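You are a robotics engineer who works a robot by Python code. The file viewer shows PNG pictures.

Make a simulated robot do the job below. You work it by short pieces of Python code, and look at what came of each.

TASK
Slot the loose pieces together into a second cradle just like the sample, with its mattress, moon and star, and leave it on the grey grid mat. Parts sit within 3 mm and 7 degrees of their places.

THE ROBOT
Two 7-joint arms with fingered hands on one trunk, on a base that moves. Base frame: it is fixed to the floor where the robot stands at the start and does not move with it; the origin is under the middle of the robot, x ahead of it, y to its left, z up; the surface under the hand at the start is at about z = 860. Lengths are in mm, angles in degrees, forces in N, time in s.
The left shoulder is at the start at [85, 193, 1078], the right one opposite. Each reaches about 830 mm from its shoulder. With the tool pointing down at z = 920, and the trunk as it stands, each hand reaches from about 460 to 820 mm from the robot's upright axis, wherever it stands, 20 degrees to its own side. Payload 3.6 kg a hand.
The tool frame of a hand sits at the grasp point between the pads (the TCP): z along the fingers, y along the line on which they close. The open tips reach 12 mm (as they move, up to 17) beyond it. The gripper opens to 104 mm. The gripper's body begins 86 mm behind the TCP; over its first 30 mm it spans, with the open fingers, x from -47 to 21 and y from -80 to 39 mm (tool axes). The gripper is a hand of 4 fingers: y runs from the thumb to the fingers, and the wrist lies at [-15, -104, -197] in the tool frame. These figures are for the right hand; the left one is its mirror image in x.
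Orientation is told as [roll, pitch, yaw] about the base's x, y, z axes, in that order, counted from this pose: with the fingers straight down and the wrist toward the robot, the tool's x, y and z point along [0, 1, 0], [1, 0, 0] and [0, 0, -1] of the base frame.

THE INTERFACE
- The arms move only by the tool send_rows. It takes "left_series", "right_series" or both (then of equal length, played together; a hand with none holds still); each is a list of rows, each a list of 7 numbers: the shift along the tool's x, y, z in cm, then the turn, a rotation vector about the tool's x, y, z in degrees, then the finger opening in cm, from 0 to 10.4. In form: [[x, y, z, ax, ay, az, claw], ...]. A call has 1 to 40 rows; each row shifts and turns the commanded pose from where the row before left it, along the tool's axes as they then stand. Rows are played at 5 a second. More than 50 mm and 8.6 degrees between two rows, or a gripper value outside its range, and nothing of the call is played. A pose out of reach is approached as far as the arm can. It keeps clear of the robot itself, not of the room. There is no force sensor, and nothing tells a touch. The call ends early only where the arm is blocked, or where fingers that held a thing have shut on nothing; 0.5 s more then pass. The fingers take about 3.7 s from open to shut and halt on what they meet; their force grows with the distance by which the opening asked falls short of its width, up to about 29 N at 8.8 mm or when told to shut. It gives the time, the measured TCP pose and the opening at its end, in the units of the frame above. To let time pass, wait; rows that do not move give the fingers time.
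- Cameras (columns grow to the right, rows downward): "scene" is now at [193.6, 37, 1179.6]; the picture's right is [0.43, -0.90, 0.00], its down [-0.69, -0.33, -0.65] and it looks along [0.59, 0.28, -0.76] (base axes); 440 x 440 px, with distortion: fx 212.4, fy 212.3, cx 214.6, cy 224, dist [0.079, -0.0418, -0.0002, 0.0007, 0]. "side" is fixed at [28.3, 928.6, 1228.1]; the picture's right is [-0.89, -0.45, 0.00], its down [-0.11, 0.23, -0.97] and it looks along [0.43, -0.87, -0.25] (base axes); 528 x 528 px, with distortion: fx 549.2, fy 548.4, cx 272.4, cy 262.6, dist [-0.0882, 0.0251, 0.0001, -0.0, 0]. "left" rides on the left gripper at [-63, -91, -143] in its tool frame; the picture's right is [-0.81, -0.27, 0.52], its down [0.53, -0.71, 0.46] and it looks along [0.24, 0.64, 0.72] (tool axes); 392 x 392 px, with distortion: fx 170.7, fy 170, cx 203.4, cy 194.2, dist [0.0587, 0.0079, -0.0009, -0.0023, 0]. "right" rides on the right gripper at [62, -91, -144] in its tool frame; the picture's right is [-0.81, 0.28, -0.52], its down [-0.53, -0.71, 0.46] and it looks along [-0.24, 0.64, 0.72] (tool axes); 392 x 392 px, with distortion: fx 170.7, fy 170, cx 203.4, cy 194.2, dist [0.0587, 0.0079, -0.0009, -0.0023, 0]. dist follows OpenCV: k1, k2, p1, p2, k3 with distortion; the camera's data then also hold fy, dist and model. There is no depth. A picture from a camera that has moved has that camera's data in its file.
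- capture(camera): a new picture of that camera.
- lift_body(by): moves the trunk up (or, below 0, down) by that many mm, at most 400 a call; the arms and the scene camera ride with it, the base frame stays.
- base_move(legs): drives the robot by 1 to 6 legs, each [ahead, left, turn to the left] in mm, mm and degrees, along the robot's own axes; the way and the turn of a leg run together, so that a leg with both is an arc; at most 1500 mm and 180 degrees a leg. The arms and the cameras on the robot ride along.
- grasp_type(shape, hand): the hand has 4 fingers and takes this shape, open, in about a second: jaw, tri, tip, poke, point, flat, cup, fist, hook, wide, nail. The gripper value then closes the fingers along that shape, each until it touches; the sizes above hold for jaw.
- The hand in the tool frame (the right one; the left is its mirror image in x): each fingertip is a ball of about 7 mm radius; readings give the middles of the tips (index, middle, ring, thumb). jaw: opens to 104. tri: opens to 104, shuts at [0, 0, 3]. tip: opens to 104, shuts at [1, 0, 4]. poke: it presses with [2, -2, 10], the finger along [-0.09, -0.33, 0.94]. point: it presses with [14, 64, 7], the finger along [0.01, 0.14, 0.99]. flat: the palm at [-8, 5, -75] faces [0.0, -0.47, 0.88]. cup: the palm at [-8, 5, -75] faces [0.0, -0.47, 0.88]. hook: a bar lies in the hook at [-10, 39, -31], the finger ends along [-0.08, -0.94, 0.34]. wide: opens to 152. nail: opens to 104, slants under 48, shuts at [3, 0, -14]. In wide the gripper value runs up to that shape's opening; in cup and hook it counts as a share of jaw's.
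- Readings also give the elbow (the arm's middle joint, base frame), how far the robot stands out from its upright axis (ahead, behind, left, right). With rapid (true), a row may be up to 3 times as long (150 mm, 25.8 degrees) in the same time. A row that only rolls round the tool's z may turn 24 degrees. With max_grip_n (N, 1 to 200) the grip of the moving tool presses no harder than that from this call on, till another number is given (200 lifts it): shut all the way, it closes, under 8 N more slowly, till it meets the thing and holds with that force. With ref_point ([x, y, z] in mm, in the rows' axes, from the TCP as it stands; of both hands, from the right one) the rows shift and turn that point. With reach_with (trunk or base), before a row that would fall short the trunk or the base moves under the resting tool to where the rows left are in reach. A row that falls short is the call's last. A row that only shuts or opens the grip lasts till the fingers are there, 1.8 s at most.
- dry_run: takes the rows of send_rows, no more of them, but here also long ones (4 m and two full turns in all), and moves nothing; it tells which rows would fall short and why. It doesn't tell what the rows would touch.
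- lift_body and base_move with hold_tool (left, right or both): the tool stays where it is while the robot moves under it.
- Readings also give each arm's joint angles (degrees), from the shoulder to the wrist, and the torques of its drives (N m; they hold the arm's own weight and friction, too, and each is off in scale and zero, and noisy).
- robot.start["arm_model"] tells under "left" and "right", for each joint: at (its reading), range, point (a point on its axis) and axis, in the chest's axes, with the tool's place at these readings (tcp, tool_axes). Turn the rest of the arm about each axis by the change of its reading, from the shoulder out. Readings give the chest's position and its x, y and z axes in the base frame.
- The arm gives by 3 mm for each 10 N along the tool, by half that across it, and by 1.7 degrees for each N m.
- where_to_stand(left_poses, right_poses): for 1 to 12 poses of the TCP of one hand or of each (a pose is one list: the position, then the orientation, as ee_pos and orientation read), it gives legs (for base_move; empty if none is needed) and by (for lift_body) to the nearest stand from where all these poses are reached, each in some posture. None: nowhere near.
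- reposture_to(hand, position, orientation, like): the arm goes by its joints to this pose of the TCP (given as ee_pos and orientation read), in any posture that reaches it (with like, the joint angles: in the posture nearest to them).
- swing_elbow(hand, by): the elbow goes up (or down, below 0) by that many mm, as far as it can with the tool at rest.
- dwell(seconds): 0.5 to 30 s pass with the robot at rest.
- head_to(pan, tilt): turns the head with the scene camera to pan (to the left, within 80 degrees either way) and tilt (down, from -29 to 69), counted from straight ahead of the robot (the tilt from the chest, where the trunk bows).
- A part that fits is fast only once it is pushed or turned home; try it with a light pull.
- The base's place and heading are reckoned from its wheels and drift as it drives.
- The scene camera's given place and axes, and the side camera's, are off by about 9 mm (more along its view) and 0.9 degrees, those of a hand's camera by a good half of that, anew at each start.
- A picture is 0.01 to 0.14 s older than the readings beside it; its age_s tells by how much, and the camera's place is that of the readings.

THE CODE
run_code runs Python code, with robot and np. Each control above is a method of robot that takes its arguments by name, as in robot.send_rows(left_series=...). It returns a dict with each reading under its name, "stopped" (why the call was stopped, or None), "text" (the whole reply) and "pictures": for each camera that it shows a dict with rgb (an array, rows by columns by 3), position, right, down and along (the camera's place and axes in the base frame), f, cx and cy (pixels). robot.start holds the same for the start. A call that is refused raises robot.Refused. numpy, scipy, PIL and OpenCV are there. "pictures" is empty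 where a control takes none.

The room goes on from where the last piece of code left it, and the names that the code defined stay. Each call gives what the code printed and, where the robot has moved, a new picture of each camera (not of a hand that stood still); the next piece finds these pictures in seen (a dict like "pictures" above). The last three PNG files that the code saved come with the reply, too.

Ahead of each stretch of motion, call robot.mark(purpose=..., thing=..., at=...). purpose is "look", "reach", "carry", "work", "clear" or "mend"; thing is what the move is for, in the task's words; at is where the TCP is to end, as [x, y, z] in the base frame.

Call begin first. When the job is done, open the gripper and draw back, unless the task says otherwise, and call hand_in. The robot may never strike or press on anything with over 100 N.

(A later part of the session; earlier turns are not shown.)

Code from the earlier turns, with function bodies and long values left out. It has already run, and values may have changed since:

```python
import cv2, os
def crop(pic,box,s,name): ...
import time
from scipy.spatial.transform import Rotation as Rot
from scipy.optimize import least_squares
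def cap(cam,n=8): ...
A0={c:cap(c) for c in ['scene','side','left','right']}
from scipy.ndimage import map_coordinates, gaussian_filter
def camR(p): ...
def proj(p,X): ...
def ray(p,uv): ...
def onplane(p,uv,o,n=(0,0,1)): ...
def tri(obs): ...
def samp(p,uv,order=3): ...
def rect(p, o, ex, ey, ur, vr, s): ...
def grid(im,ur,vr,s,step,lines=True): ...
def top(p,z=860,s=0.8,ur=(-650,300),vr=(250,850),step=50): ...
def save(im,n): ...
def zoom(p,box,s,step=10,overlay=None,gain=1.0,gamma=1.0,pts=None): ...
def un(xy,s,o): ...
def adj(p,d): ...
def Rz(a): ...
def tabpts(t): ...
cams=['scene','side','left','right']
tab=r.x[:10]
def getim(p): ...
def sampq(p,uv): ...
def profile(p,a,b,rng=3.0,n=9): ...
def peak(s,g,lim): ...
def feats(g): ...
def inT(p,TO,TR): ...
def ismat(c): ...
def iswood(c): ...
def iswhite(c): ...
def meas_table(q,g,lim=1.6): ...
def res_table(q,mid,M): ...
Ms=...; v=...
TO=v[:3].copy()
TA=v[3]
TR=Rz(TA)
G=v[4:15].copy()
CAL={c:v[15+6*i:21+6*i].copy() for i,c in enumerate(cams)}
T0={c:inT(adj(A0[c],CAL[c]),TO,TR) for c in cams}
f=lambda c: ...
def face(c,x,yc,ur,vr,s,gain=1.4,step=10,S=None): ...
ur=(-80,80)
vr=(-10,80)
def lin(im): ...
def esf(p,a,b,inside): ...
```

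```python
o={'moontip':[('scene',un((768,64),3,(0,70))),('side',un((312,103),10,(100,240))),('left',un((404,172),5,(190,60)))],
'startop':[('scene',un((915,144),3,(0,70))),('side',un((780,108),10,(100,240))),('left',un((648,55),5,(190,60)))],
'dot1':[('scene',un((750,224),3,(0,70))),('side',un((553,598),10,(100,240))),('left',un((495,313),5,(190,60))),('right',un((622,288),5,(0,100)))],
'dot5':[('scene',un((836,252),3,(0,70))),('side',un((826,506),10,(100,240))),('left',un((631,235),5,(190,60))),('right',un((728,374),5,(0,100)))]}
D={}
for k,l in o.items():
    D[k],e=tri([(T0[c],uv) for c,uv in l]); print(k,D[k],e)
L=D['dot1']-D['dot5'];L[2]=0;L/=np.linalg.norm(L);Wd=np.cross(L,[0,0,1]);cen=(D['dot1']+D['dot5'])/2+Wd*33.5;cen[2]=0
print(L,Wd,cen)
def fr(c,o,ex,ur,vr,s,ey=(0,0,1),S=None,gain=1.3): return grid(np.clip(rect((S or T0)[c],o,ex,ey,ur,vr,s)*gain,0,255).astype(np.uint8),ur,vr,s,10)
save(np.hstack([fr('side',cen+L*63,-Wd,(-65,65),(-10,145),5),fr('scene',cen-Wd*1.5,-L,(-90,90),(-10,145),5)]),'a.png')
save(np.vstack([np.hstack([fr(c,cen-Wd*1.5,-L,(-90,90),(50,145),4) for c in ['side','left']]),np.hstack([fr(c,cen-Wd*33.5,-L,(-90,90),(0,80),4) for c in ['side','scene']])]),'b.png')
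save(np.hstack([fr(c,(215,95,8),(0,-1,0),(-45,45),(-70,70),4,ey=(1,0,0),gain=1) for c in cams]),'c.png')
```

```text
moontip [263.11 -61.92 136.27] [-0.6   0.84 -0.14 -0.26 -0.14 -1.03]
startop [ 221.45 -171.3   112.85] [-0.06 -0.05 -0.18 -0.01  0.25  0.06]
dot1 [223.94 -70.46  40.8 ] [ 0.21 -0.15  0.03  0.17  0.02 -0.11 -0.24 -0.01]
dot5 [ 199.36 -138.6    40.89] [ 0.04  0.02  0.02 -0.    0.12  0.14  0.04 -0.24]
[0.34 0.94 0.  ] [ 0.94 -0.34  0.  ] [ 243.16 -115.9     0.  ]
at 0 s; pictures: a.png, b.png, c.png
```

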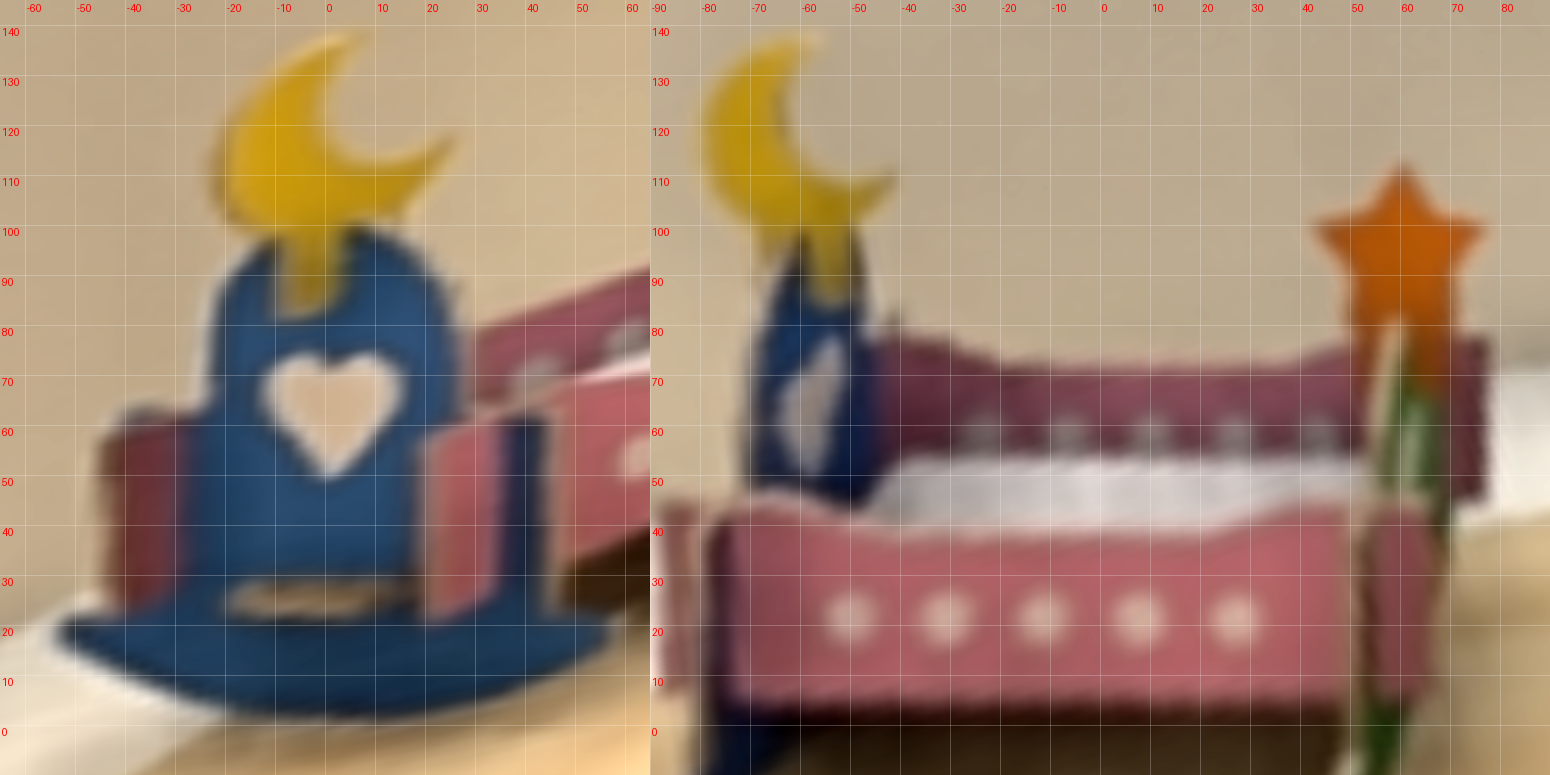

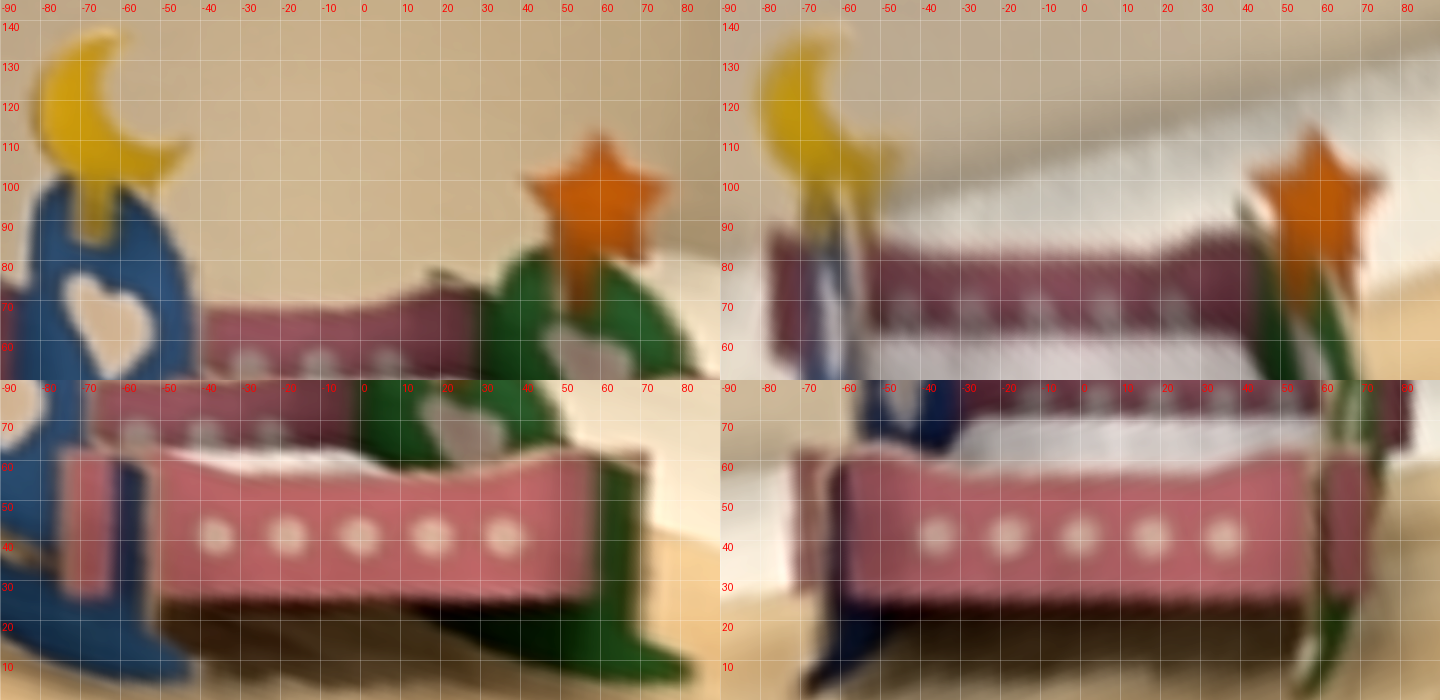

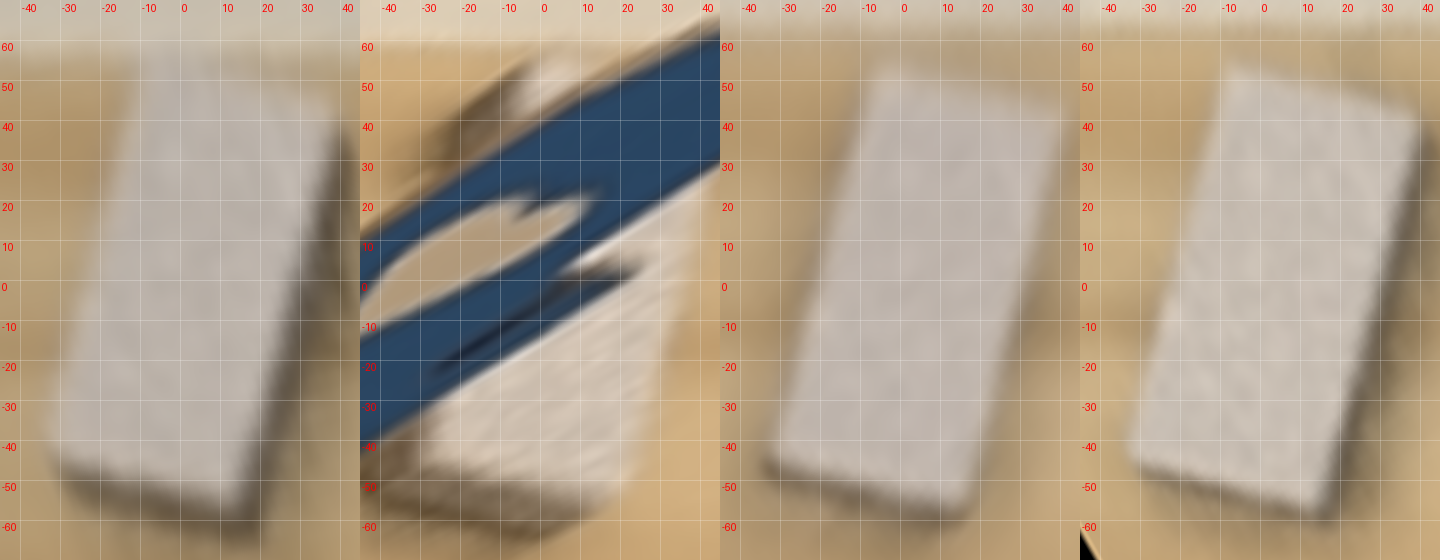

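```python
lib=r'''
import scipy.sparse as sp, scipy.sparse.linalg as spl, copy
def arc(cy,cz,ry,rz,a0,a1,n): 
    a=np.radians(np.linspace(a0,a1,n)); return list(zip(cy+ry*np.cos(a),cz+rz*np.sin(a)))
def sym(h): return np.array(h+[(-y,z) for y,z in h[::-1]],float)
def heart(cz,sy,sz):
    t=np.linspace(0,2*np.pi,24,endpoint=False)[::-1]
    return np.c_[16*np.sin(t)**3*sy/16, cz+(13*np.cos(t)-5*np.cos(2*t)-2*np.cos(3*t)-np.cos(4*t))*sz/16]
def shape(k,S):
    # returns thickness, loops (outer ccw in (y,z); holes cw), decals
    t=S['t']
    if k in('blue','green'):
        H=S[k+'H']; R=S['rR']; sw=S['sw']/2; a=np.degrees(np.arcsin(S['rw']/R)); sy=S['sy']; sh=S['sh']; ch=S['ch']; aw=S['aw']
        h=arc(0,R,R,R,-90+a/17,-90+a,9)+[(S['rw2'],S['rz2']),(S['ew'],S['rz3']),(S['ew'],sh),(sy+sw+ch,sh),(sy+sw,sh-2.5),(sy+sw,S['sb']),(sy-sw,S['sb']),(sy-sw,sh-2.5),(sy-sw-ch,sh),(aw,sh)]
        rz=S[k+'A']
        h+=arc(0,H-rz,aw,rz,5,np.degrees(np.arccos((sw+ch)/aw)),7)+[(sw,H-2.5),(sw,H-S['td'])]
        hw=S['hw']/2;z0=S['hz']-S['hh']/2;z1=S['hz']+S['hh']/2
        return t,[sym(h),np.array([(hw,z0),(-hw,z0),(-hw,z1),(hw,z1)])],[heart(S[k+'hc'],S[k+'hy'],S[k+'hs'])]
    if k=='floor':
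        l=S['fl']/2;w=S['fw']/2;tw=S['tw']/2;tl=S['tl'];c=S['tc']
        return t,[sym([(l,-w),(l,-tw),(l+tl-3,-tw),(l+tl,-tw+c),(l+tl,tw-c),(l+tl-3,tw),(l,tw),(l,w)])],[]
    if k=='rail':
        l=S['pl']/2;sy=S['ps'];sw=S['psw']/2;ch=S['pch'];H=S['pH'];d=S['pd']
        h=[(sy-sw-ch,0),(sy-sw,2.5),(sy-sw,d),(sy+sw,d),(sy+sw,2.5),(sy+sw+ch,0),(l,0),(l,H),(S['p1'],H),((S['p1']+S['p2'])/2,S['pH3']),(S['p2'],S['pH2'])]
        return t,[sym(h)],[np.array(arc(i*S['dp'],S['dz'],S['dr'],S['dr'],0,330,12)) for i in range(-2,3)]
    if k=='star':
        w=S['stw'];sw=S['msw']/2;R=S['stR'];r=S['str'];c=S['stc'];P=lambda rr,a:(rr*np.sin(np.radians(a)),c+rr*np.cos(np.radians(a)))
        h=[(sw,S['msd']),(sw,2.5),(sw+S['pch'],0),(w,0),(w,P(R,144)[1]-.01),P(R,144),P(r,108),P(R,72),P(r,36),P(R,0.1)]
        return t,[sym(h)],[]
    if k=='moon':
        w=S['stw'];sw=S['msw']/2;R=S['mR'];c=S['mc'];cy=S['mcy'];r=S['mr'];iy=S['miy'];iz=S['miz'];ch=S['pch']
        d=np.hypot(iy-cy,iz-c);b=np.degrees(np.arctan2(iz-c,iy-cy));al=np.degrees(np.arccos((d*d+R*R-r*r)/(2*d*R)));be=np.degrees(np.arccos((d*d+r*r-R*R)/(2*d*r)))
        h=[(-w,0),(-sw-ch,0),(-sw,2.5),(-sw,S['msd']),(sw,S['msd']),(sw,2.5),(sw+ch,0),(w,0)]
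        h+=arc(cy,c,R,R,-np.degrees(np.arccos((w-cy)/R)),b-al,14)+arc(iy,iz,r,r,b+180+be,b+180-be,12)[1:-1]+arc(cy,c,R,R,b+al,360-np.degrees(np.arccos((-w-cy)/R)),4)
        return t,[np.array(h)],[]
    if k=='matt': return S['mt'],[sym([(S['ml']/2,-S['mw']/2),(S['ml']/2,S['mw']/2)])],[]
    if k=='bar': return S['bt'],[sym([(S['bl']/2,0),(S['bl']/2,S['bh'])])],[]
    if k=='sbar': return S['bt'],[sym([(S['sbl']/2,0),(S['sbl']/2,S['bh'])])],[]
    if k=='mat': return 0.02,[sym([(135,-102.5),(135,102.5)])],[]
    if k=='board': return 6,[sym([(310,-200),(310,200)])],[]
    if k=='label': return 0.02,[sym([(45.2,-11.3),(45.2,11.3)])],[]
def T4(R=None,t=(0,0,0)):
    M=np.eye(4)
    if R is not None: M[:3,:3]=R
    M[:3,3]=t; return M
def RV(v): return Rot.from_rotvec(np.radians(np.asarray(v,float))).as_matrix()
def rv(R): return np.degrees(Rot.from_matrix(R[:3,:3]).as_rotvec())
inv=np.linalg.inv
def ap(M,X): return np.asarray(X,float)@M[:3,:3].T+M[:3,3]
def kind(n): return n.split('_')[0]
def dens(L,step=8):
    o=[]
    for a,b in zip(L,np.roll(L,-1,0)):
        n=max(1,int(np.ceil(np.linalg.norm(b-a)/step))); o+=[a+(b-a)*i/n for i in range(n)]
    return np.array(o)
def projf(p,X):
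    c=(X-p['C'])@p['R']; z=np.maximum(c[...,2],5)
    x=c[...,0]/z;y=c[...,1]/z;k1,k2,p1,p2,k3=p['dist'];r2=x*x+y*y
    s=np.minimum(1,np.sqrt(9/np.maximum(r2,1e-9)));x=x*s;y=y*s;r2=np.minimum(r2,2.7)
    d=1+k1*r2+k2*r2**2
    return np.stack([p['f']*(x*d+2*p1*x*y+p2*(r2+2*x*x))+p['cx'],p['fy']*(y*d+p1*(r2+2*y*y)+2*p2*x*y)+p['cy']],-1)
def outline(n,M,S=None,both=True):
    t,Ls,Ds=shape(kind(n),S or SH); o=[]
    for L in Ls:
        L=dens(L);L=np.vstack([L,L[:1]])
        for s in(-1,1): o.append(ap(M,np.c_[np.full(len(L),s*t/2),L]))
    return o
def render(p,W,S,box,SS=5,balls=None):
    x0,y0,x1,y1=box; w=(x1-x0)*SS;h=(y1-y0)*SS
    U,V=np.meshgrid(np.arange(x0-1,x1+1),np.arange(y0-1,y1+1))
    D=ray(p,np.stack([U,V],-1).astype(float)).reshape(*U.shape,3).astype(np.float32)
    D=cv2.resize(D,None,fx=SS,fy=SS,interpolation=cv2.INTER_LINEAR)[SS:-SS,SS:-SS]
    Z=np.full((h,w),1e5,np.float32);Lb=np.zeros((h,w),np.int16);names=['bg'];C=p['C']
    def lab(x):
        if x not in names: names.append(x)
        return names.index(x)
    def draw(polys,nrm,l,bias=0):
        q=[(projf(p,P_)-[x0,y0]+0.5)*SS-0.5 for P_ in polys]
        a=np.maximum(np.floor(q[0].min(0)).astype(int)-1,0);b=np.minimum(np.ceil(q[0].max(0)).astype(int)+2,[w,h])
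        if (b<=a).any(): return
        # exact even-odd scan
        ys=np.arange(a[1],b[1]); acc=np.zeros((len(ys),b[0]-a[0]+1),np.int16)
        for qq in q:
            e0=qq;e1=np.roll(qq,-1,0)
            ii,jj=np.nonzero((e0[None,:,1]<=ys[:,None])!=(e1[None,:,1]<=ys[:,None]))
            xs=e0[jj,0]+(ys[ii]-e0[jj,1])/(e1[jj,1]-e0[jj,1])*(e1[jj,0]-e0[jj,0])
            np.add.at(acc,(ii,np.clip(np.ceil(xs).astype(int)-a[0],0,b[0]-a[0])),1)
        m=(np.cumsum(acc,1)[:,:-1]&1)>0
        if not m.any(): return
        sl=(slice(a[1],b[1]),slice(a[0],b[0]))
        dn=D[sl]@nrm.astype(np.float32); dn=np.where(np.abs(dn)<1e-4,-1e-4,dn)
        dd=np.linalg.norm(polys[0]-C,axis=1)
        z=np.minimum(((polys[0][0]-C)@nrm)/dn,dd.max())-bias
        m&=(z<Z[sl])&(z>0); 
        if m.any(): Z[sl][m]=z[m];Lb[sl][m]=lab(l)
    for n,M in W.items():
        t,Ls,Ds=shape(kind(n),S); c=ap(inv(M),C); s=1 if c[0]>0 else -1
        f3=lambda L,s:ap(M,np.c_[np.full(len(L),s*t/2),L])
        if kind(n) not in('mat','board'):
            q=projf(p,f3(Ls[0],s))
            if q[:,0].max()<x0-12 or q[:,0].min()>x1+12 or q[:,1].max()<y0-12 or q[:,1].min()>y1+12: continue
        if abs(c[0])>t/2:
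            draw([f3(dens(L),s) for L in Ls],s*M[:3,0],(n,'f'))
            for L in Ds: draw([f3(L,s)],s*M[:3,0],(n,'d'),0.1)
        if t<0.1: continue
        for li,L in enumerate(Ls):
            for a,b in zip(L,np.roll(L,-1,0)):
                e=b-a;le=np.linalg.norm(e)
                if le<1e-3: continue
                nn=np.array([e[1],-e[0]])/le
                if (c[1:]-a)@nn<=0: continue
                k=max(2,int(le/8)+2);ln=a+np.outer(np.linspace(0,1,k),e)
                draw([np.vstack([f3(ln,1),f3(ln[::-1],-1)])],M[:3,1:3]@nn,(n,'s',li,int(np.round(np.arctan2(nn[1],nn[0])/(np.pi/4)))%8))
    occ=np.zeros((h,w),bool)
    if balls is not None:
        for X,r in balls:
            d=np.linalg.norm(X-C)
            if d<=r+1: continue
            occ|=((D@((X-C)/d).astype(np.float32))>np.sqrt(1-(r/d)**2)*np.linalg.norm(D,axis=2))&(Z>d-r*0.8) if False else False
    return Lb,Z,names
def ycc(im):
    Y=im@np.array([.299,.587,.114],np.float32); return np.stack([Y,(im[...,2]-Y)*.564,(im[...,0]-Y)*.713],-1)
def unycc(a):
    R=a[...,0]+a[...,2]/.713;B=a[...,0]+a[...,1]/.564;Gc=(a[...,0]-.299*R-.114*B)/.587;return np.stack([R,Gc,B],-1)
def ballmask(p,box,Z,balls):
    x0,y0,x1,y1=box;U,V=np.meshgrid(np.arange(x0,x1),np.arange(y0,y1))
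    occ=np.zeros(U.shape,bool)
    if balls is None: return occ
    D=ray(p,np.stack([U,V],-1).astype(float)).reshape(*U.shape,3)
    for b in balls:
        X=b[:3];r=b[3];d=np.linalg.norm(X-p['C'])
        if d<=r+1: continue
        occ|=((D@((X-p['C'])/d))>np.sqrt(1-(r/d)**2))&(Z>d-r)
    return occ
SIG={'scene':0.60,'side':0.62,'left':0.58,'right':0.66}
def synth(p,W,S,box,SS=5):
    x0,y0,x1,y1=box;Lb,Z,names=render(p,W,S,box,SS);I=ycc(getim(p)[y0:y1,x0:x1]);h,w=I.shape[:2]
    occ=ballmask(p,box,Z[SS//2::SS,SS//2::SS],p.get('balls'))
    if 'mask' in p: occ|=p['mask'][y0:y1,x0:x1]
    out=np.zeros_like(I);covs=[]
    for k in range(len(names)):
        m=(Lb==k);c=np.zeros((h,w),np.float32)
        if m.any():
            r=np.nonzero(m.any(1))[0];q=np.nonzero(m.any(0))[0]
            a0=max(r[0]//SS-4,0);a1=min(r[-1]//SS+5,h);b0=max(q[0]//SS-4,0);b1=min(q[-1]//SS+5,w)
            c[a0:a1,b0:b1]=cv2.GaussianBlur(m[a0*SS:a1*SS,b0*SS:b1*SS].astype(np.float32),(0,0),SIG[p['cam']]*SS)[SS//2::SS,SS//2::SS]
        covs.append(c)
    wt=np.where(occ,0.02,1.0).ravel()
    for chs,sg in(([0],0),([1,2],1.05)):
        rows=[];cols=[];vals=[];off=0;Rr=[]
        for k,c in enumerate(covs):
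            if sg: c=cv2.GaussianBlur(c,(0,0),sg)
            yy,xx=np.nonzero(c>0.002)
            if len(yy)==0: continue
            nm=names[k];side=nm!='bg' and nm[1]=='s';isbg=nm=='bg' or kind(nm[0]) in('mat','board','label')
            g=5. if isbg else (14. if side else 9.)
            gx=xx/g;gy=yy/g;ix=gx.astype(int);iy=gy.astype(int);fx=gx-ix;fy=gy-iy;nw=int(w/g)+3
            ids=np.concatenate([iy*nw+ix,iy*nw+ix+1,(iy+1)*nw+ix,(iy+1)*nw+ix+1]);u,ii=np.unique(ids,return_inverse=True)
            cv=c[yy,xx];rows.append(np.tile(yy*w+xx,4));cols.append(ii+off);vals.append(np.concatenate([cv*(1-fx)*(1-fy),cv*fx*(1-fy),cv*(1-fx)*fy,cv*fx*fy]))
            for dd in(1,nw):
                j=np.minimum(np.searchsorted(u,u+dd),len(u)-1);m=u[j]==u+dd
                Rr.append(np.c_[np.nonzero(m)[0]+off,j[m]+off,np.full(m.sum(),0.25 if isbg else 0.5)])
            Rr.append(np.c_[np.arange(len(u))+off,np.full(len(u),len(u)+off),np.full(len(u),0.25 if side else 0.02)])
            off+=len(u)+1
        A=sp.csr_matrix((np.concatenate(vals),(np.concatenate(rows),np.concatenate(cols))),shape=(h*w,off))
        Rr=np.vstack(Rr);n=len(Rr);Rm=sp.csr_matrix((np.r_[Rr[:,2],-Rr[:,2]],(np.r_[np.arange(n),np.arange(n)],np.r_[Rr[:,0],Rr[:,1]].astype(int))),shape=(n,off))
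        for rep in range(2 if sg==0 else 1):
            Aw=sp.diags(wt)@A;lu=spl.splu((A.T@Aw+Rm.T@Rm+1e-7*sp.eye(off)).tocsc())
            for ch in chs: out[...,ch]=(A@lu.solve(Aw.T@I[...,ch].ravel().astype(float))).reshape(h,w)
            if sg==0 and rep==0: wt=wt/(1+((out[...,0]-I[...,0]).ravel()/15)**2)
    return I,out,Z,occ
def samples(p,n,M,S,sp_px=2.0):
    t,Ls,Ds=shape(kind(n),S);c=ap(inv(M),p['C']);s=1 if c[0]>0 else -1;o=[];base=0
    for li,L in enumerate(Ls+Ds):
        m=len(L);q=proj(p,ap(M,np.c_[np.full(m,s*t/2),L]))
        for i in range(m):
            j=(i+1)%m;e=L[j]-L[i];le=np.linalg.norm(e)
            if le<0.05: continue
            lp=np.linalg.norm(q[j]-q[i]) if min(q[i,0],q[j,0])>-999 else le
            k=max(1,int(round(lp/sp_px)));vis=li<len(Ls) and (c[1:]-L[i])@np.array([e[1],-e[0]])>0
            for ss in([s,-s] if vis else[s]):
                for a in(np.arange(k)+.5)/k: o.append((base+i,base+j,a,ss,ss,min(1,lp/k/sp_px)))
            if t>5 and li<len(Ls):
                e0=L[i]-L[i-1]
                if vis or (c[1:]-L[i])@np.array([e0[1],-e0[0]])>0:
                    for a in(.3,.7): o.append((base+i,base+i,a,-1,1,0.7))
        base+=m
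    return np.array(o)
def spts(k,S,E,da=0):
    t,Ls,Ds=shape(k,S);V=np.vstack(Ls+Ds);a=E[:,2:3]+da
    return np.c_[(E[:,3:4]*(1-a)+E[:,4:5]*a)*t/2,V[E[:,0].astype(int)]*(1-a)+V[E[:,1].astype(int)]*a]
def getbox(p,W,ns,S,m=8):
    q=np.vstack([proj(p,np.vstack(outline(n,W[n],S))) for n in ns]);N=p['rgb'].shape[0]
    q=q[(q>-5).all(1)&(q<N+5).all(1)]
    if len(q)<4: return None
    a=np.maximum(np.floor(q.min(0))-m,0).astype(int);b=np.minimum(np.ceil(q.max(0))+m,N).astype(int)
    return (a[0],a[1],b[0],b[1]) if (b-a).min()>8 else None
def measure(p,W,ns,S,rng=1.5):
    box=getbox(p,W,ns,S)
    if box is None: return {}
    SS=5;I,J,Z,occ=synth(p,W,S,box,SS);p['_dbg']=(box,I,J,occ);out={}
    Zx=cv2.dilate(Z,np.ones((3,3),np.uint8));occ=cv2.dilate(occ.astype(np.uint8),np.ones((3,3),np.uint8))>0
    from scipy.ndimage import spline_filter
    Is=[spline_filter(I[...,c],3,mode='nearest') for c in range(3)];Js=[spline_filter(J[...,c],3,mode='nearest') for c in range(3)]
    for n in ns:
        M=W[n];E=samples(p,n,M,S);X=ap(M,spts(kind(n),S,E));q=proj(p,X);tq=proj(p,ap(M,spts(kind(n),S,E,1e-3)))-q
        l=q-box[:2];ok=(l>3).all(1)&(l[:,0]<I.shape[1]-4)&(l[:,1]<I.shape[0]-4)&(np.linalg.norm(tq,axis=1)>1e-7)
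        E,X,q,tq,l=E[ok],X[ok],q[ok],tq[ok],l[ok]
        ii=np.round((l+.5)*SS-.5).astype(int);jj=np.round(l).astype(int)
        ok=(Zx[ii[:,1],ii[:,0]]>np.linalg.norm(X-p['C'],axis=1)-1.0)&~occ[jj[:,1],jj[:,0]]
        E,X,q,tq,l=E[ok],X[ok],q[ok],tq[ok],l[ok]
        if len(E)==0: continue
        tq/=np.linalg.norm(tq,axis=1,keepdims=True);nn=np.c_[-tq[:,1],tq[:,0]]
        st=0.25;hw=8;R=int(rng/st)
        def prof(Ss,k):
            s=np.arange(-k,k+1)*st;pp=l[:,None,None,:]+s[None,:,None,None]*nn[:,None,None,:]+np.array([-.7,0,.7])[None,None,:,None]*tq[:,None,None,:]
            return np.stack([map_coordinates(Ss[c],[pp[...,1],pp[...,0]],order=3,prefilter=False,mode='nearest').mean(2) for c in range(3)],-1)*[1,1.2,1.2]
        a=prof(Is,hw+R);b=prof(Js,hw);win=np.exp(-.5*(np.arange(-hw,hw+1)*st/1.2)**2)[None,:,None];win=win/win.sum()
        cost=np.stack([(win*(a[:,k:k+2*hw+1]-b)**2).sum((1,2)) for k in range(2*R+1)],1)
        k=cost.argmin(1);ok=(k>0)&(k<2*R);k=np.clip(k,1,2*R-1);r=np.arange(len(k));c0,c1,c2=cost[r,k-1],cost[r,k],cost[r,k+1]
        cu=np.maximum(c0-2*c1+c2,1e-6);d=(k-R+np.clip((c0-c2)/(2*cu),-1,1))*st
        g2=np.minimum((win*(np.gradient(b,axis=1)/st)**2).sum((1,2)),cu/2/st**2*1.5)
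        sig=np.sqrt(0.12**2+(c1*1.5+6)/np.maximum(g2,1e-3));ok&=sig<1.0
        if ok.any(): out[n]=dict(E=E[ok],uv=(q+nn*d[:,None])[ok],n=nn[ok],w=(np.sqrt(E[:,5])/sig)[ok],d=d[ok])
    return out
def dT(M,d,c=(0,0,0)):
    cw=ap(M,c); return T4(None,cw+d[:3])@T4(RV(d[3:6]))@T4(None,-cw)@M
def fit(views,W,groups,S,sk=(),iters=4,rng=(2.5,1.5,1.25),prior=None,ssig=1.5,verbose=True,meas_sets=None,extra=None):
    # groups: list of lists of names moving rigidly together
    W=dict(W);S=dict(S);W0=dict(W);S0=dict(S);ns=[n for g in groups for n in g];x=np.zeros(6*len(groups)+len(sk))
    pr=np.concatenate([np.array((prior or {}).get(g[0],[10,10,10,10,10,10]),float) for g in groups]+[np.array([ssig*(10 if k=='rR' else 1) for k in sk])])
    def state(x):
        Wn=dict(W0);Sn=dict(S0)
        for i,g in enumerate(groups):
            Dm=dT(W0[g[0]],x[6*i:6*i+6])@inv(W0[g[0]])
            for n in g: Wn[n]=Dm@W0[n]
        for i,k in enumerate(sk): Sn[k]=S0[k]+x[6*len(groups)+i]
        return Wn,Sn
    for it in range(iters):
        Ms=[]
        for p in views:
            m={}
            for st in(meas_sets or[ns]): m.update(measure(p,W,st,S,rng[min(it,len(rng)-1)]))
            Ms.append(m);p['_M']=m
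        def res(x):
            Wn,Sn=state(x);o=[]
            for p,m in zip(views,Ms):
                for n,e in m.items():
                    r=((projf(p,ap(Wn[n],spts(kind(n),Sn,e['E'])))-e['uv'])*e['n']).sum(1)*e['w'];o.append(r)
            return np.concatenate(o)
        vw=np.concatenate([np.full(len(e['w']),p.get('wt',1.)) for p,m in zip(views,Ms) for e in m.values()])
        def jac(f,x):
            r0=f(x);return r0,np.stack([(f(x+np.eye(len(x))[i]*1e-3)-r0)/1e-3 for i in range(len(x))],1)
        r0,Jm=jac(res,x);dx=np.zeros(len(x));He=0;ge=0
        if extra: re,Je=jac(lambda x:np.asarray(extra(*state(x)),float),x);He=Je.T@Je;ge=Je.T@re
        for k in range(12):
            r=r0+Jm@dx;w=vw*0.4/(1+(r/(4 if k<3 else 1.5))**2)
            H=Jm.T@(Jm*w[:,None])+np.diag(1/pr**2)+He;dx=-np.linalg.solve(H,Jm.T@(w*r0)+x/pr**2+ge)
        x=x+dx*(1.25 if 0<it<iters-1 else 1);W,S=state(x)
    sd=np.sqrt(np.diag(inv(H)))
    if verbose:
        print('  views',[(p['cam'],sum(len(e['d']) for e in m.values()),round(float(np.median(np.abs(np.concatenate([e['d'] for e in m.values()])))),2)) for p,m in zip(views,Ms) if m],'last step %.2f'%np.abs(dx).max())
        for i,g in enumerate(groups): print('  ',g[0],'t',W[g[0]][:3,3],'rv',rv(W[g[0]]),'d',x[6*i:6*i+6],'sd',sd[6*i:6*i+6])
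        if sk: print('  ',', '.join('%s %.2f(%.2f)'%(k,S[k],sd[6*len(groups)+i]) for i,k in enumerate(sk)))
    return W,S
def dbg(p,hmax=480,wmax=500):
    box,I,J,occ=p['_dbg'];s=min(hmax/I.shape[0],wmax/I.shape[1])
    f=lambda a:cv2.resize(np.clip(a,0,255).astype(np.uint8),None,fx=s,fy=s,interpolation=cv2.INTER_CUBIC)
    return np.hstack([f(unycc(I)*1.3),f(unycc(J)*1.3*np.where(occ,0.5,1)[...,None]),f(128+3*(unycc(I)-unycc(J)))])
def stack(ims,ax=0):
    m=max(i.shape[1-ax] for i in ims)
    return np.concatenate([np.pad(i,((0,0),(0,m-i.shape[1]),(0,0)) if ax==0 else((0,m-i.shape[0]),(0,0),(0,0))) for i in ims],ax)
'''
exec(lib)
SH=dict(t=3.0,rR=110,rw=57,rw2=55,rz2=20,ew=43,rz3=19.5,sh=61.5,sy=32,sw=3.8,ch=1,sb=43.5,aw=25,td=8,hw=32,hz=25.5,hh=3.8,blueH=100,blueA=22,greenH=82,greenA=20,
 bluehc=62,bluehy=13.5,bluehs=13.5,greenhc=52,greenhy=12,greenhs=11.5,fl=120,fw=58,tw=29,tl=9,tc=1,pl=146,ps=61.5,psw=3.8,pch=1,pH=36,pd=18,p1=50,p2=28,pH2=30,pH3=33,dp=18,dz=15,dr=4.5,
 stw=10,msw=3.8,msd=8,stR=18,str=9,stc=30,mR=20,mc=34,mcy=0,mr=16,miy=-11,miz=41,mt=9,ml=100,mw=50,bt=8,bl=70,bh=10,sbl=30)
RFLAT=np.array([[0,0,1],[0,1,0],[-1,0,0.]]).T  # local x -> up
zb=-0.8
W={'board':T4(RFLAT,(86.8,-0.3,zb-3)),'mat':T4(RFLAT,(0,0,0)),'label':T4(RFLAT,(127.4,10.3,0)),
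'blue':T4(None,(149.5,227,zb)),'green':T4(None,(49.5,227,zb)),'floor':T4(None,(-50.5,227,29+zb)),'rail_far':T4(None,(24.5,-223,zb)),'rail_near':T4(None,(-50.5,-223,zb)),
'moon':T4(None,(109.5,-185,zb)),'star':T4(None,(109.5,-260,zb)),'matt':T4(Rz(-14)@RFLAT,(213,92,zb+4.5))}
for n in['blue','green','floor','rail_far','rail_near','moon','star']:
    for s,sn in((-1,'n'),(1,'f')):
        W[('sbar_' if n in('moon','star') else 'bar_')+n+sn]=T4(None,(W[n][0,3]+s*6.2,W[n][1,3],zb))
V0=[T0[c] for c in cams]
t=time.time()
W1,S1=fit(V0[:3],W,[['blue'],['green'],['bar_bluen','bar_bluef'],['bar_greenn','bar_greenf']],SH,iters=4,prior={'bar_bluen':[5,5,.01,.01,.01,.01],'bar_greenn':[5,5,.01,.01,.01,.01]})
print(time.time()-t)
save(stack([dbg(p) for p in V0[:3]]),'a.png')
```

```text
views [('scene', 446, 0.11), ('side', 486, 0.18), ('left', 345, 0.1)] last step 0.34
   blue t [148.81 224.98  -0.17] rv [-0.25 -0.67 -0.71] d [-0.69 -2.02  0.63 -0.25 -0.67 -0.71] sd [0.13 0.15 0.08 0.13 0.11 0.1 ]
   green t [ 48.71 225.24  -0.26] rv [-0.19 -0.61 -0.63] d [-0.79 -1.76  0.54 -0.19 -0.61 -0.63] sd [0.13 0.18 0.11 0.19 0.13 0.11]
   bar_bluen t [143.71 224.17  -0.8 ] rv [-0.  0.  0.] d [ 0.41 -2.83  0.   -0.    0.    0.  ] sd [0.11 0.32 0.01 0.01 0.01 0.01]
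   bar_greenn t [ 43.35 224.9   -0.8 ] rv [-0.  0.  0.] d [ 0.05 -2.1   0.   -0.    0.    0.  ] sd [0.09 0.3  0.01 0.01 0.01 0.01]
1.5184001922607422
at 0 s; pictures: a.png
```

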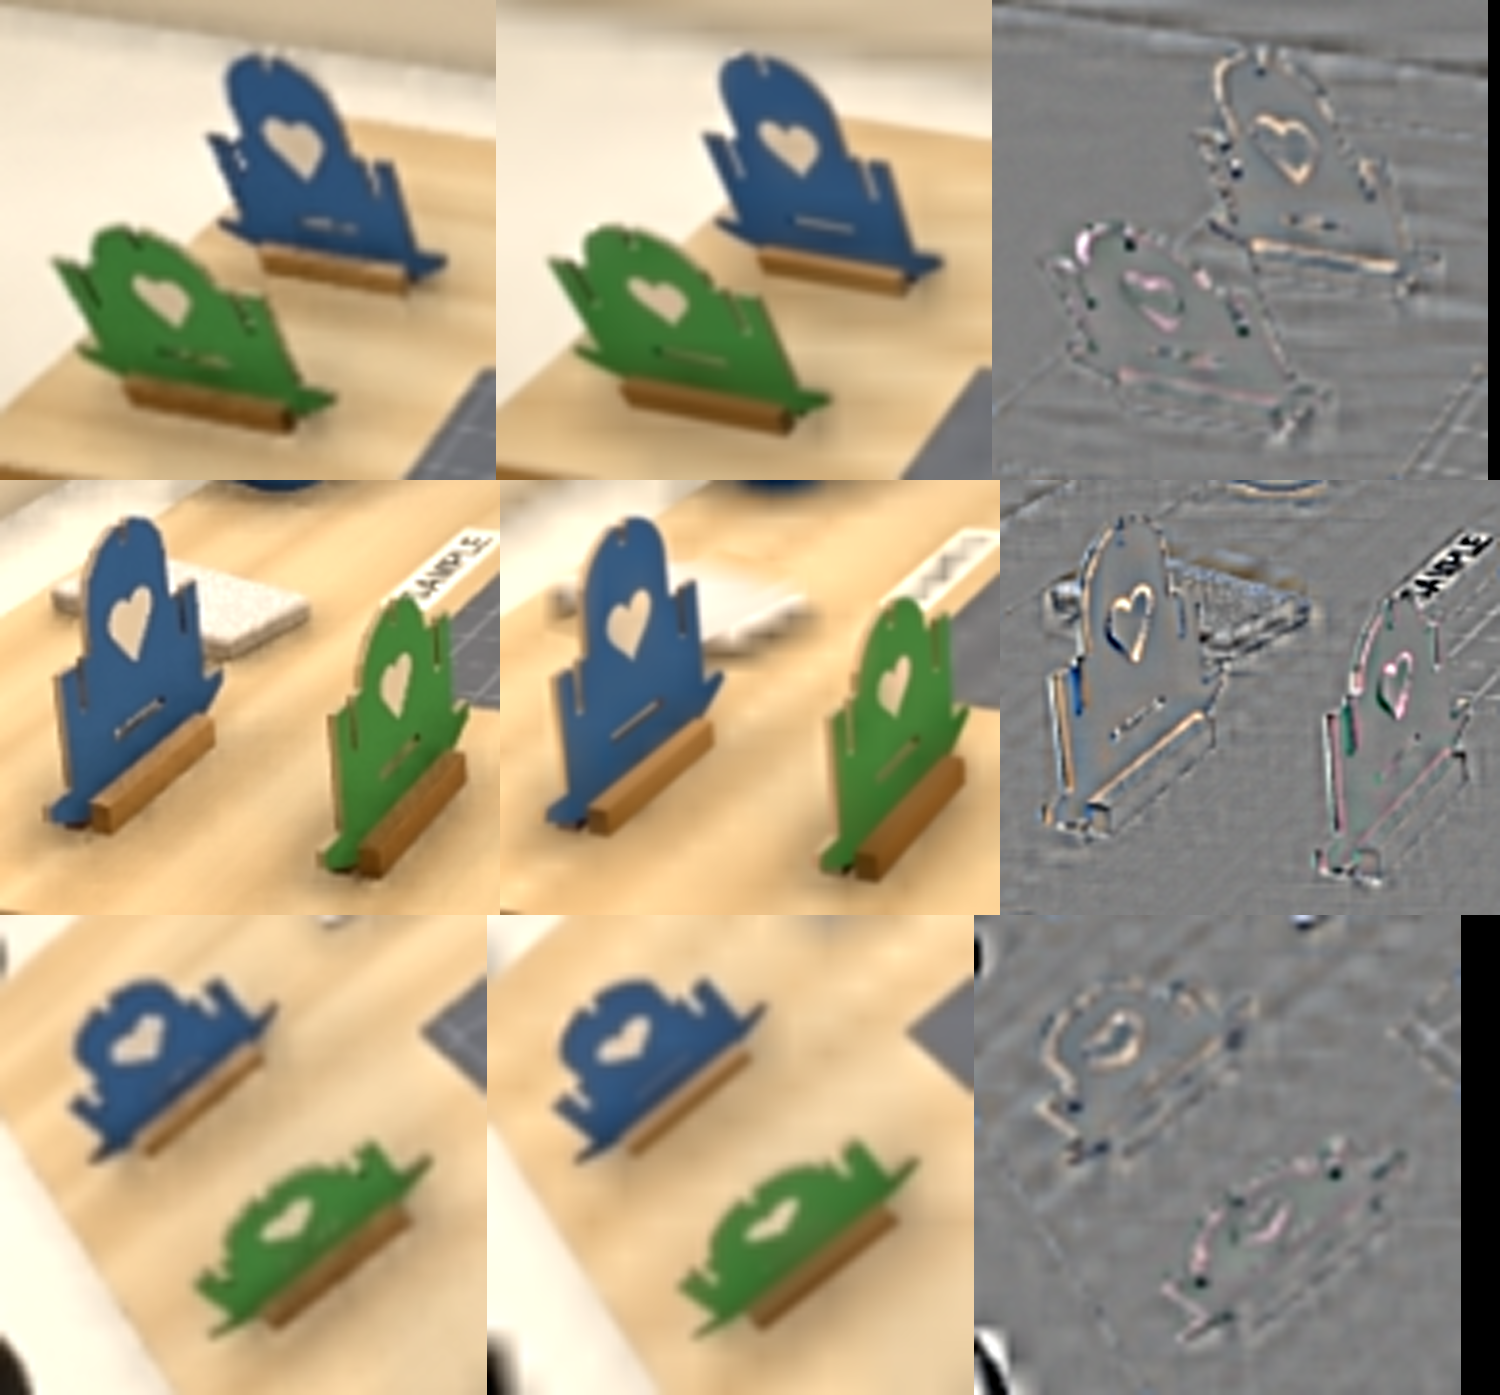

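```python
def heart(cz,r,d):
    a=r*0.9
    h=[(0.01,cz-d)]+arc(a,cz,r,r,-40,153,9)
    return sym(h)
SH.update(bluehc=66,bluehy=7.3,bluehs=21,greenhc=55,greenhy=6.3,greenhs=18,sw=3.5,ch=0.6)
W=W1; W['matt']=T4(Rz(76)@RFLAT,(213,92,zb+4.5))
def cradle(M,S,suf):
    e=S['ps']
    o={'blue':T4(Rz(90),(0,e,0)),'green':T4(Rz(90),(0,-e,0)),'floor':T4(RFLAT,(0,0,S['hz'])),'rail_near':T4(None,(-S['sy'],0,S['sb']-S['pd'])),'rail_far':T4(None,(S['sy'],0,S['sb']-S['pd'])),
     'moon':T4(None,(0,e,S['blueH']-S['td']-S['msd'])),'star':T4(None,(0,-e,S['greenH']-S['td']-S['msd'])),'matt':T4(RFLAT,(0,0,S['hz']+1.5+S['mt']/2))}
    return {k+suf:M@v for k,v in o.items()}
Sm=cradle(T4(Rz(-19.8),(243.2,-115,0.5)),SH,'_s'); W.update(Sm)
bars=lambda n:[('sbar_' if n in('moon','star') else 'bar_')+n+s for s in 'nf']
loose=['blue','green','floor','rail_far','rail_near','moon','star']
groups=[[n] for n in loose+['matt']]+[bars(n) for n in loose]+[[n] for n in Sm if n not in('floor_s','matt_s')]
prior={bars(n)[0]:[5,5,.01,.01,.01,.01] for n in loose}
for n in Sm: prior[n]=[1,1,1,1,1,1]
for n in loose: prior[n]=[1,5,0.3,1,1,0.5]
prior['matt']=[5,5,2,.01,.01,5]
sets=[['blue','green']+bars('blue')+bars('green'),['floor']+bars('floor'),['rail_far','rail_near']+bars('rail_far')+bars('rail_near'),['moon','star']+bars('moon')+bars('star'),['matt'],[n for n in Sm if n not in('floor_s','matt_s')]]
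sk=[k for k in SH if k not in('ch','pch','tc','msw','msd','td')]
t=time.time()
W1,S1=fit(V0,W,groups,SH,sk,iters=8,prior=prior,meas_sets=sets,rng=(2.5,2,1.5,1.25))
print(time.time()-t)
def show(views,W,ns,S,name='a.png',hmax=360):
    ims=[]
    for p in views:
        if getbox(p,W,ns,S) is not None: measure(p,W,ns,S); ims.append(dbg(p,hmax))
    save(stack(ims),name)
show(V0,W1,sets[5],S1,'a.png');show(V0,W1,sets[2]+sets[3],S1,'b.png');show(V0[:3],W1,sets[0]+sets[1],S1,'c.png',480)
```

```text
views [('scene', 2102, 0.08), ('side', 1873, 0.08), ('left', 1165, 0.08), ('right', 1169, 0.08)] last step 0.07
   blue t [148.1  224.65  -0.18] rv [-0.2  -0.25 -0.23] d [-0.71 -0.34 -0.01  0.05  0.42  0.48] sd [0.12 0.14 0.16 0.12 0.11 0.09]
   green t [ 48.08 224.97  -0.11] rv [-0.03 -0.28 -0.17] d [-0.62 -0.27  0.15  0.17  0.33  0.47] sd [0.13 0.18 0.17 0.18 0.14 0.09]
   floor t [-51.11 226.61  28.26] rv [-1.06 -0.88 -0.75] d [-0.61 -0.39  0.06 -1.06 -0.88 -0.75] sd [0.07 0.14 0.18 0.14 0.19 0.06]
   rail_far t [  22.88 -222.15   -0.51] rv [0.2  0.16 0.08] d [-1.62  0.85  0.29  0.2   0.16  0.08] sd [0.17 0.11 0.16 0.14 0.33 0.1 ]
   rail_near t [ -52.06 -222.2    -0.65] rv [ 0.19 -0.13  0.03] d [-1.56  0.8   0.15  0.19 -0.13  0.03] sd [0.14 0.11 0.17 0.16 0.27 0.08]
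   moon t [ 108.17 -185.12   -0.67] rv [-0.32 -0.62  0.07] d [-1.33 -0.12  0.13 -0.32 -0.62  0.07] sd [0.3  0.52 0.26 0.83 0.45 0.39]
   star t [ 108.23 -259.95   -0.69] rv [-0.03 -0.01  0.05] d [-1.27  0.05  0.11 -0.03 -0.01  0.05] sd [0.37 0.34 0.27 0.54 0.63 0.42]
   matt t [211.89  90.92   5.1 ] rv [ 58.26 -75.65  58.26] d [-1.11 -1.08  1.4  -0.   -0.   -0.79] sd [0.18 0.11 0.14 0.01 0.01 0.16]
   bar_bluen t [142.74 224.14  -0.8 ] rv [ 0. -0.  0.] d [-0.97 -0.03  0.    0.   -0.    0.  ] sd [0.11 0.23 0.01 0.01 0.01 0.01]
   bar_greenn t [ 42.66 224.55  -0.8 ] rv [-0.  0.  0.] d [-0.69 -0.35  0.   -0.    0.   -0.  ] sd [0.09 0.24 0.01 0.01 0.01 0.01]
   bar_floorn t [-57.56 225.03  -0.8 ] rv [ 0. -0. -0.] d [-0.86 -1.97  0.    0.   -0.   -0.  ] sd [0.11 0.29 0.01 0.01 0.01 0.01]
   bar_rail_farn t [  17.39 -221.9    -0.8 ] rv [ 0. -0. -0.] d [-0.91  1.1   0.    0.   -0.   -0.  ] sd [0.11 0.35 0.01 0.01 0.01 0.01]
   bar_rail_nearn t [ -57.67 -222.4    -0.8 ] rv [ 0. -0.  0.] d [-0.97  0.6   0.    0.   -0.    0.  ] sd [0.08 0.27 0.01 0.01 0.01 0.01]
   sbar_moonn t [ 102.2  -185.09   -0.8 ] rv [ 0. -0.  0.] d [-1.1  -0.09  0.    0.   -0.    0.  ] sd [0.14 0.15 0.01 0.01 0.01 0.01]
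   sbar_starn t [ 102.54 -260.36   -0.8 ] rv [0. 0. 0.] d [-0.76 -0.36  0.    0.    0.    0.  ] sd [0.17 0.16 0.01 0.01 0.01 0.01]
   blue_s t [263.59 -59.48   0.24] rv [-0.01  0.04 70.04] d [-0.44 -2.34 -0.26 -0.03  0.03 -0.16] sd [0.22 0.15 0.17 0.13 0.19 0.12]
   green_s t [ 222.22 -172.05    0.26] rv [ 0.09  0.12 70.12] d [-0.15  0.81 -0.24  0.01  0.14 -0.08] sd [0.26 0.22 0.21 0.22 0.26 0.17]
   rail_near_s t [ 213.04 -104.96   25.48] rv [  0.08   0.63 -20.09] d [-0.05 -0.8  -0.52  0.18  0.6  -0.29] sd [0.15 0.11 0.12 0.17 0.36 0.11]
   rail_far_s t [ 273.76 -126.89   25.69] rv [ -0.25  -1.17 -20.13] d [ 0.46 -1.05 -0.31 -0.45 -1.1  -0.33] sd [0.31 0.18 0.2  0.26 0.55 0.26]
   moon_s t [264.28 -59.14  83.28] rv [  0.44  -0.   -20.14] d [ 0.25 -2.   -1.22  0.43 -0.08 -0.34] sd [0.28 0.21 0.32 0.7  0.55 0.7 ]
   star_s t [ 223.09 -172.37   65.33] rv [  0.16  -0.01 -19.84] d [ 0.72  0.5  -1.17  0.16 -0.03 -0.04] sd [0.31 0.23 0.34 0.4  0.55 0.67]
   t 3.22(0.04), rR 108.40(1.65), rw 55.87(0.60), rw2 54.69(0.69), rz2 20.21(0.27), ew 42.40(0.07), rz3 20.64(0.28), sh 61.22(0.18), sy 31.82(0.13), sw 4.04(0.23), sb 43.83(0.80), aw 24.29(0.10), hw 31.69(1.02), hz 26.20(0.21), hh 3.59(0.28), blueH 99.61(0.22), blueA 21.89(0.64), greenH 81.47(0.23), greenA 20.84(0.67), bluehc 66.22(0.21), bluehy 7.15(0.07), bluehs 19.17(0.46), greenhc 55.61(0.24), greenhy 6.07(0.09), greenhs 16.55(0.66), fl 119.52(0.41), fw 59.48(0.45), tw 29.50(0.59), tl 9.39(0.27), pl 143.71(0.13), ps 60.06(0.11), psw 3.42(0.22), pH 36.61(0.16), pd 17.99(0.68), p1 48.33(0.67), p2 29.32(0.62), pH2 30.34(0.14), pH3 33.44(0.32), dp 18.01(0.07), dz 15.65(0.14), dr 4.59(0.07), stw 8.90(0.16), stR 18.48(0.27), str 10.35(0.14), stc 28.94(0.33), mR 19.81(0.15), mc 33.81(0.32), mcy -0.11(0.40), mr 15.18(0.30), miy -10.09(0.52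), miz 40.26(0.40), mt 9.75(0.23), ml 101.86(0.33), mw 50.05(0.20), bt 7.09(0.10), bl 69.61(0.25), bh 11.77(0.10), sbl 29.35(0.22)
25.3814914226532
at 0 s; pictures: a.png, b.png, c.png
```

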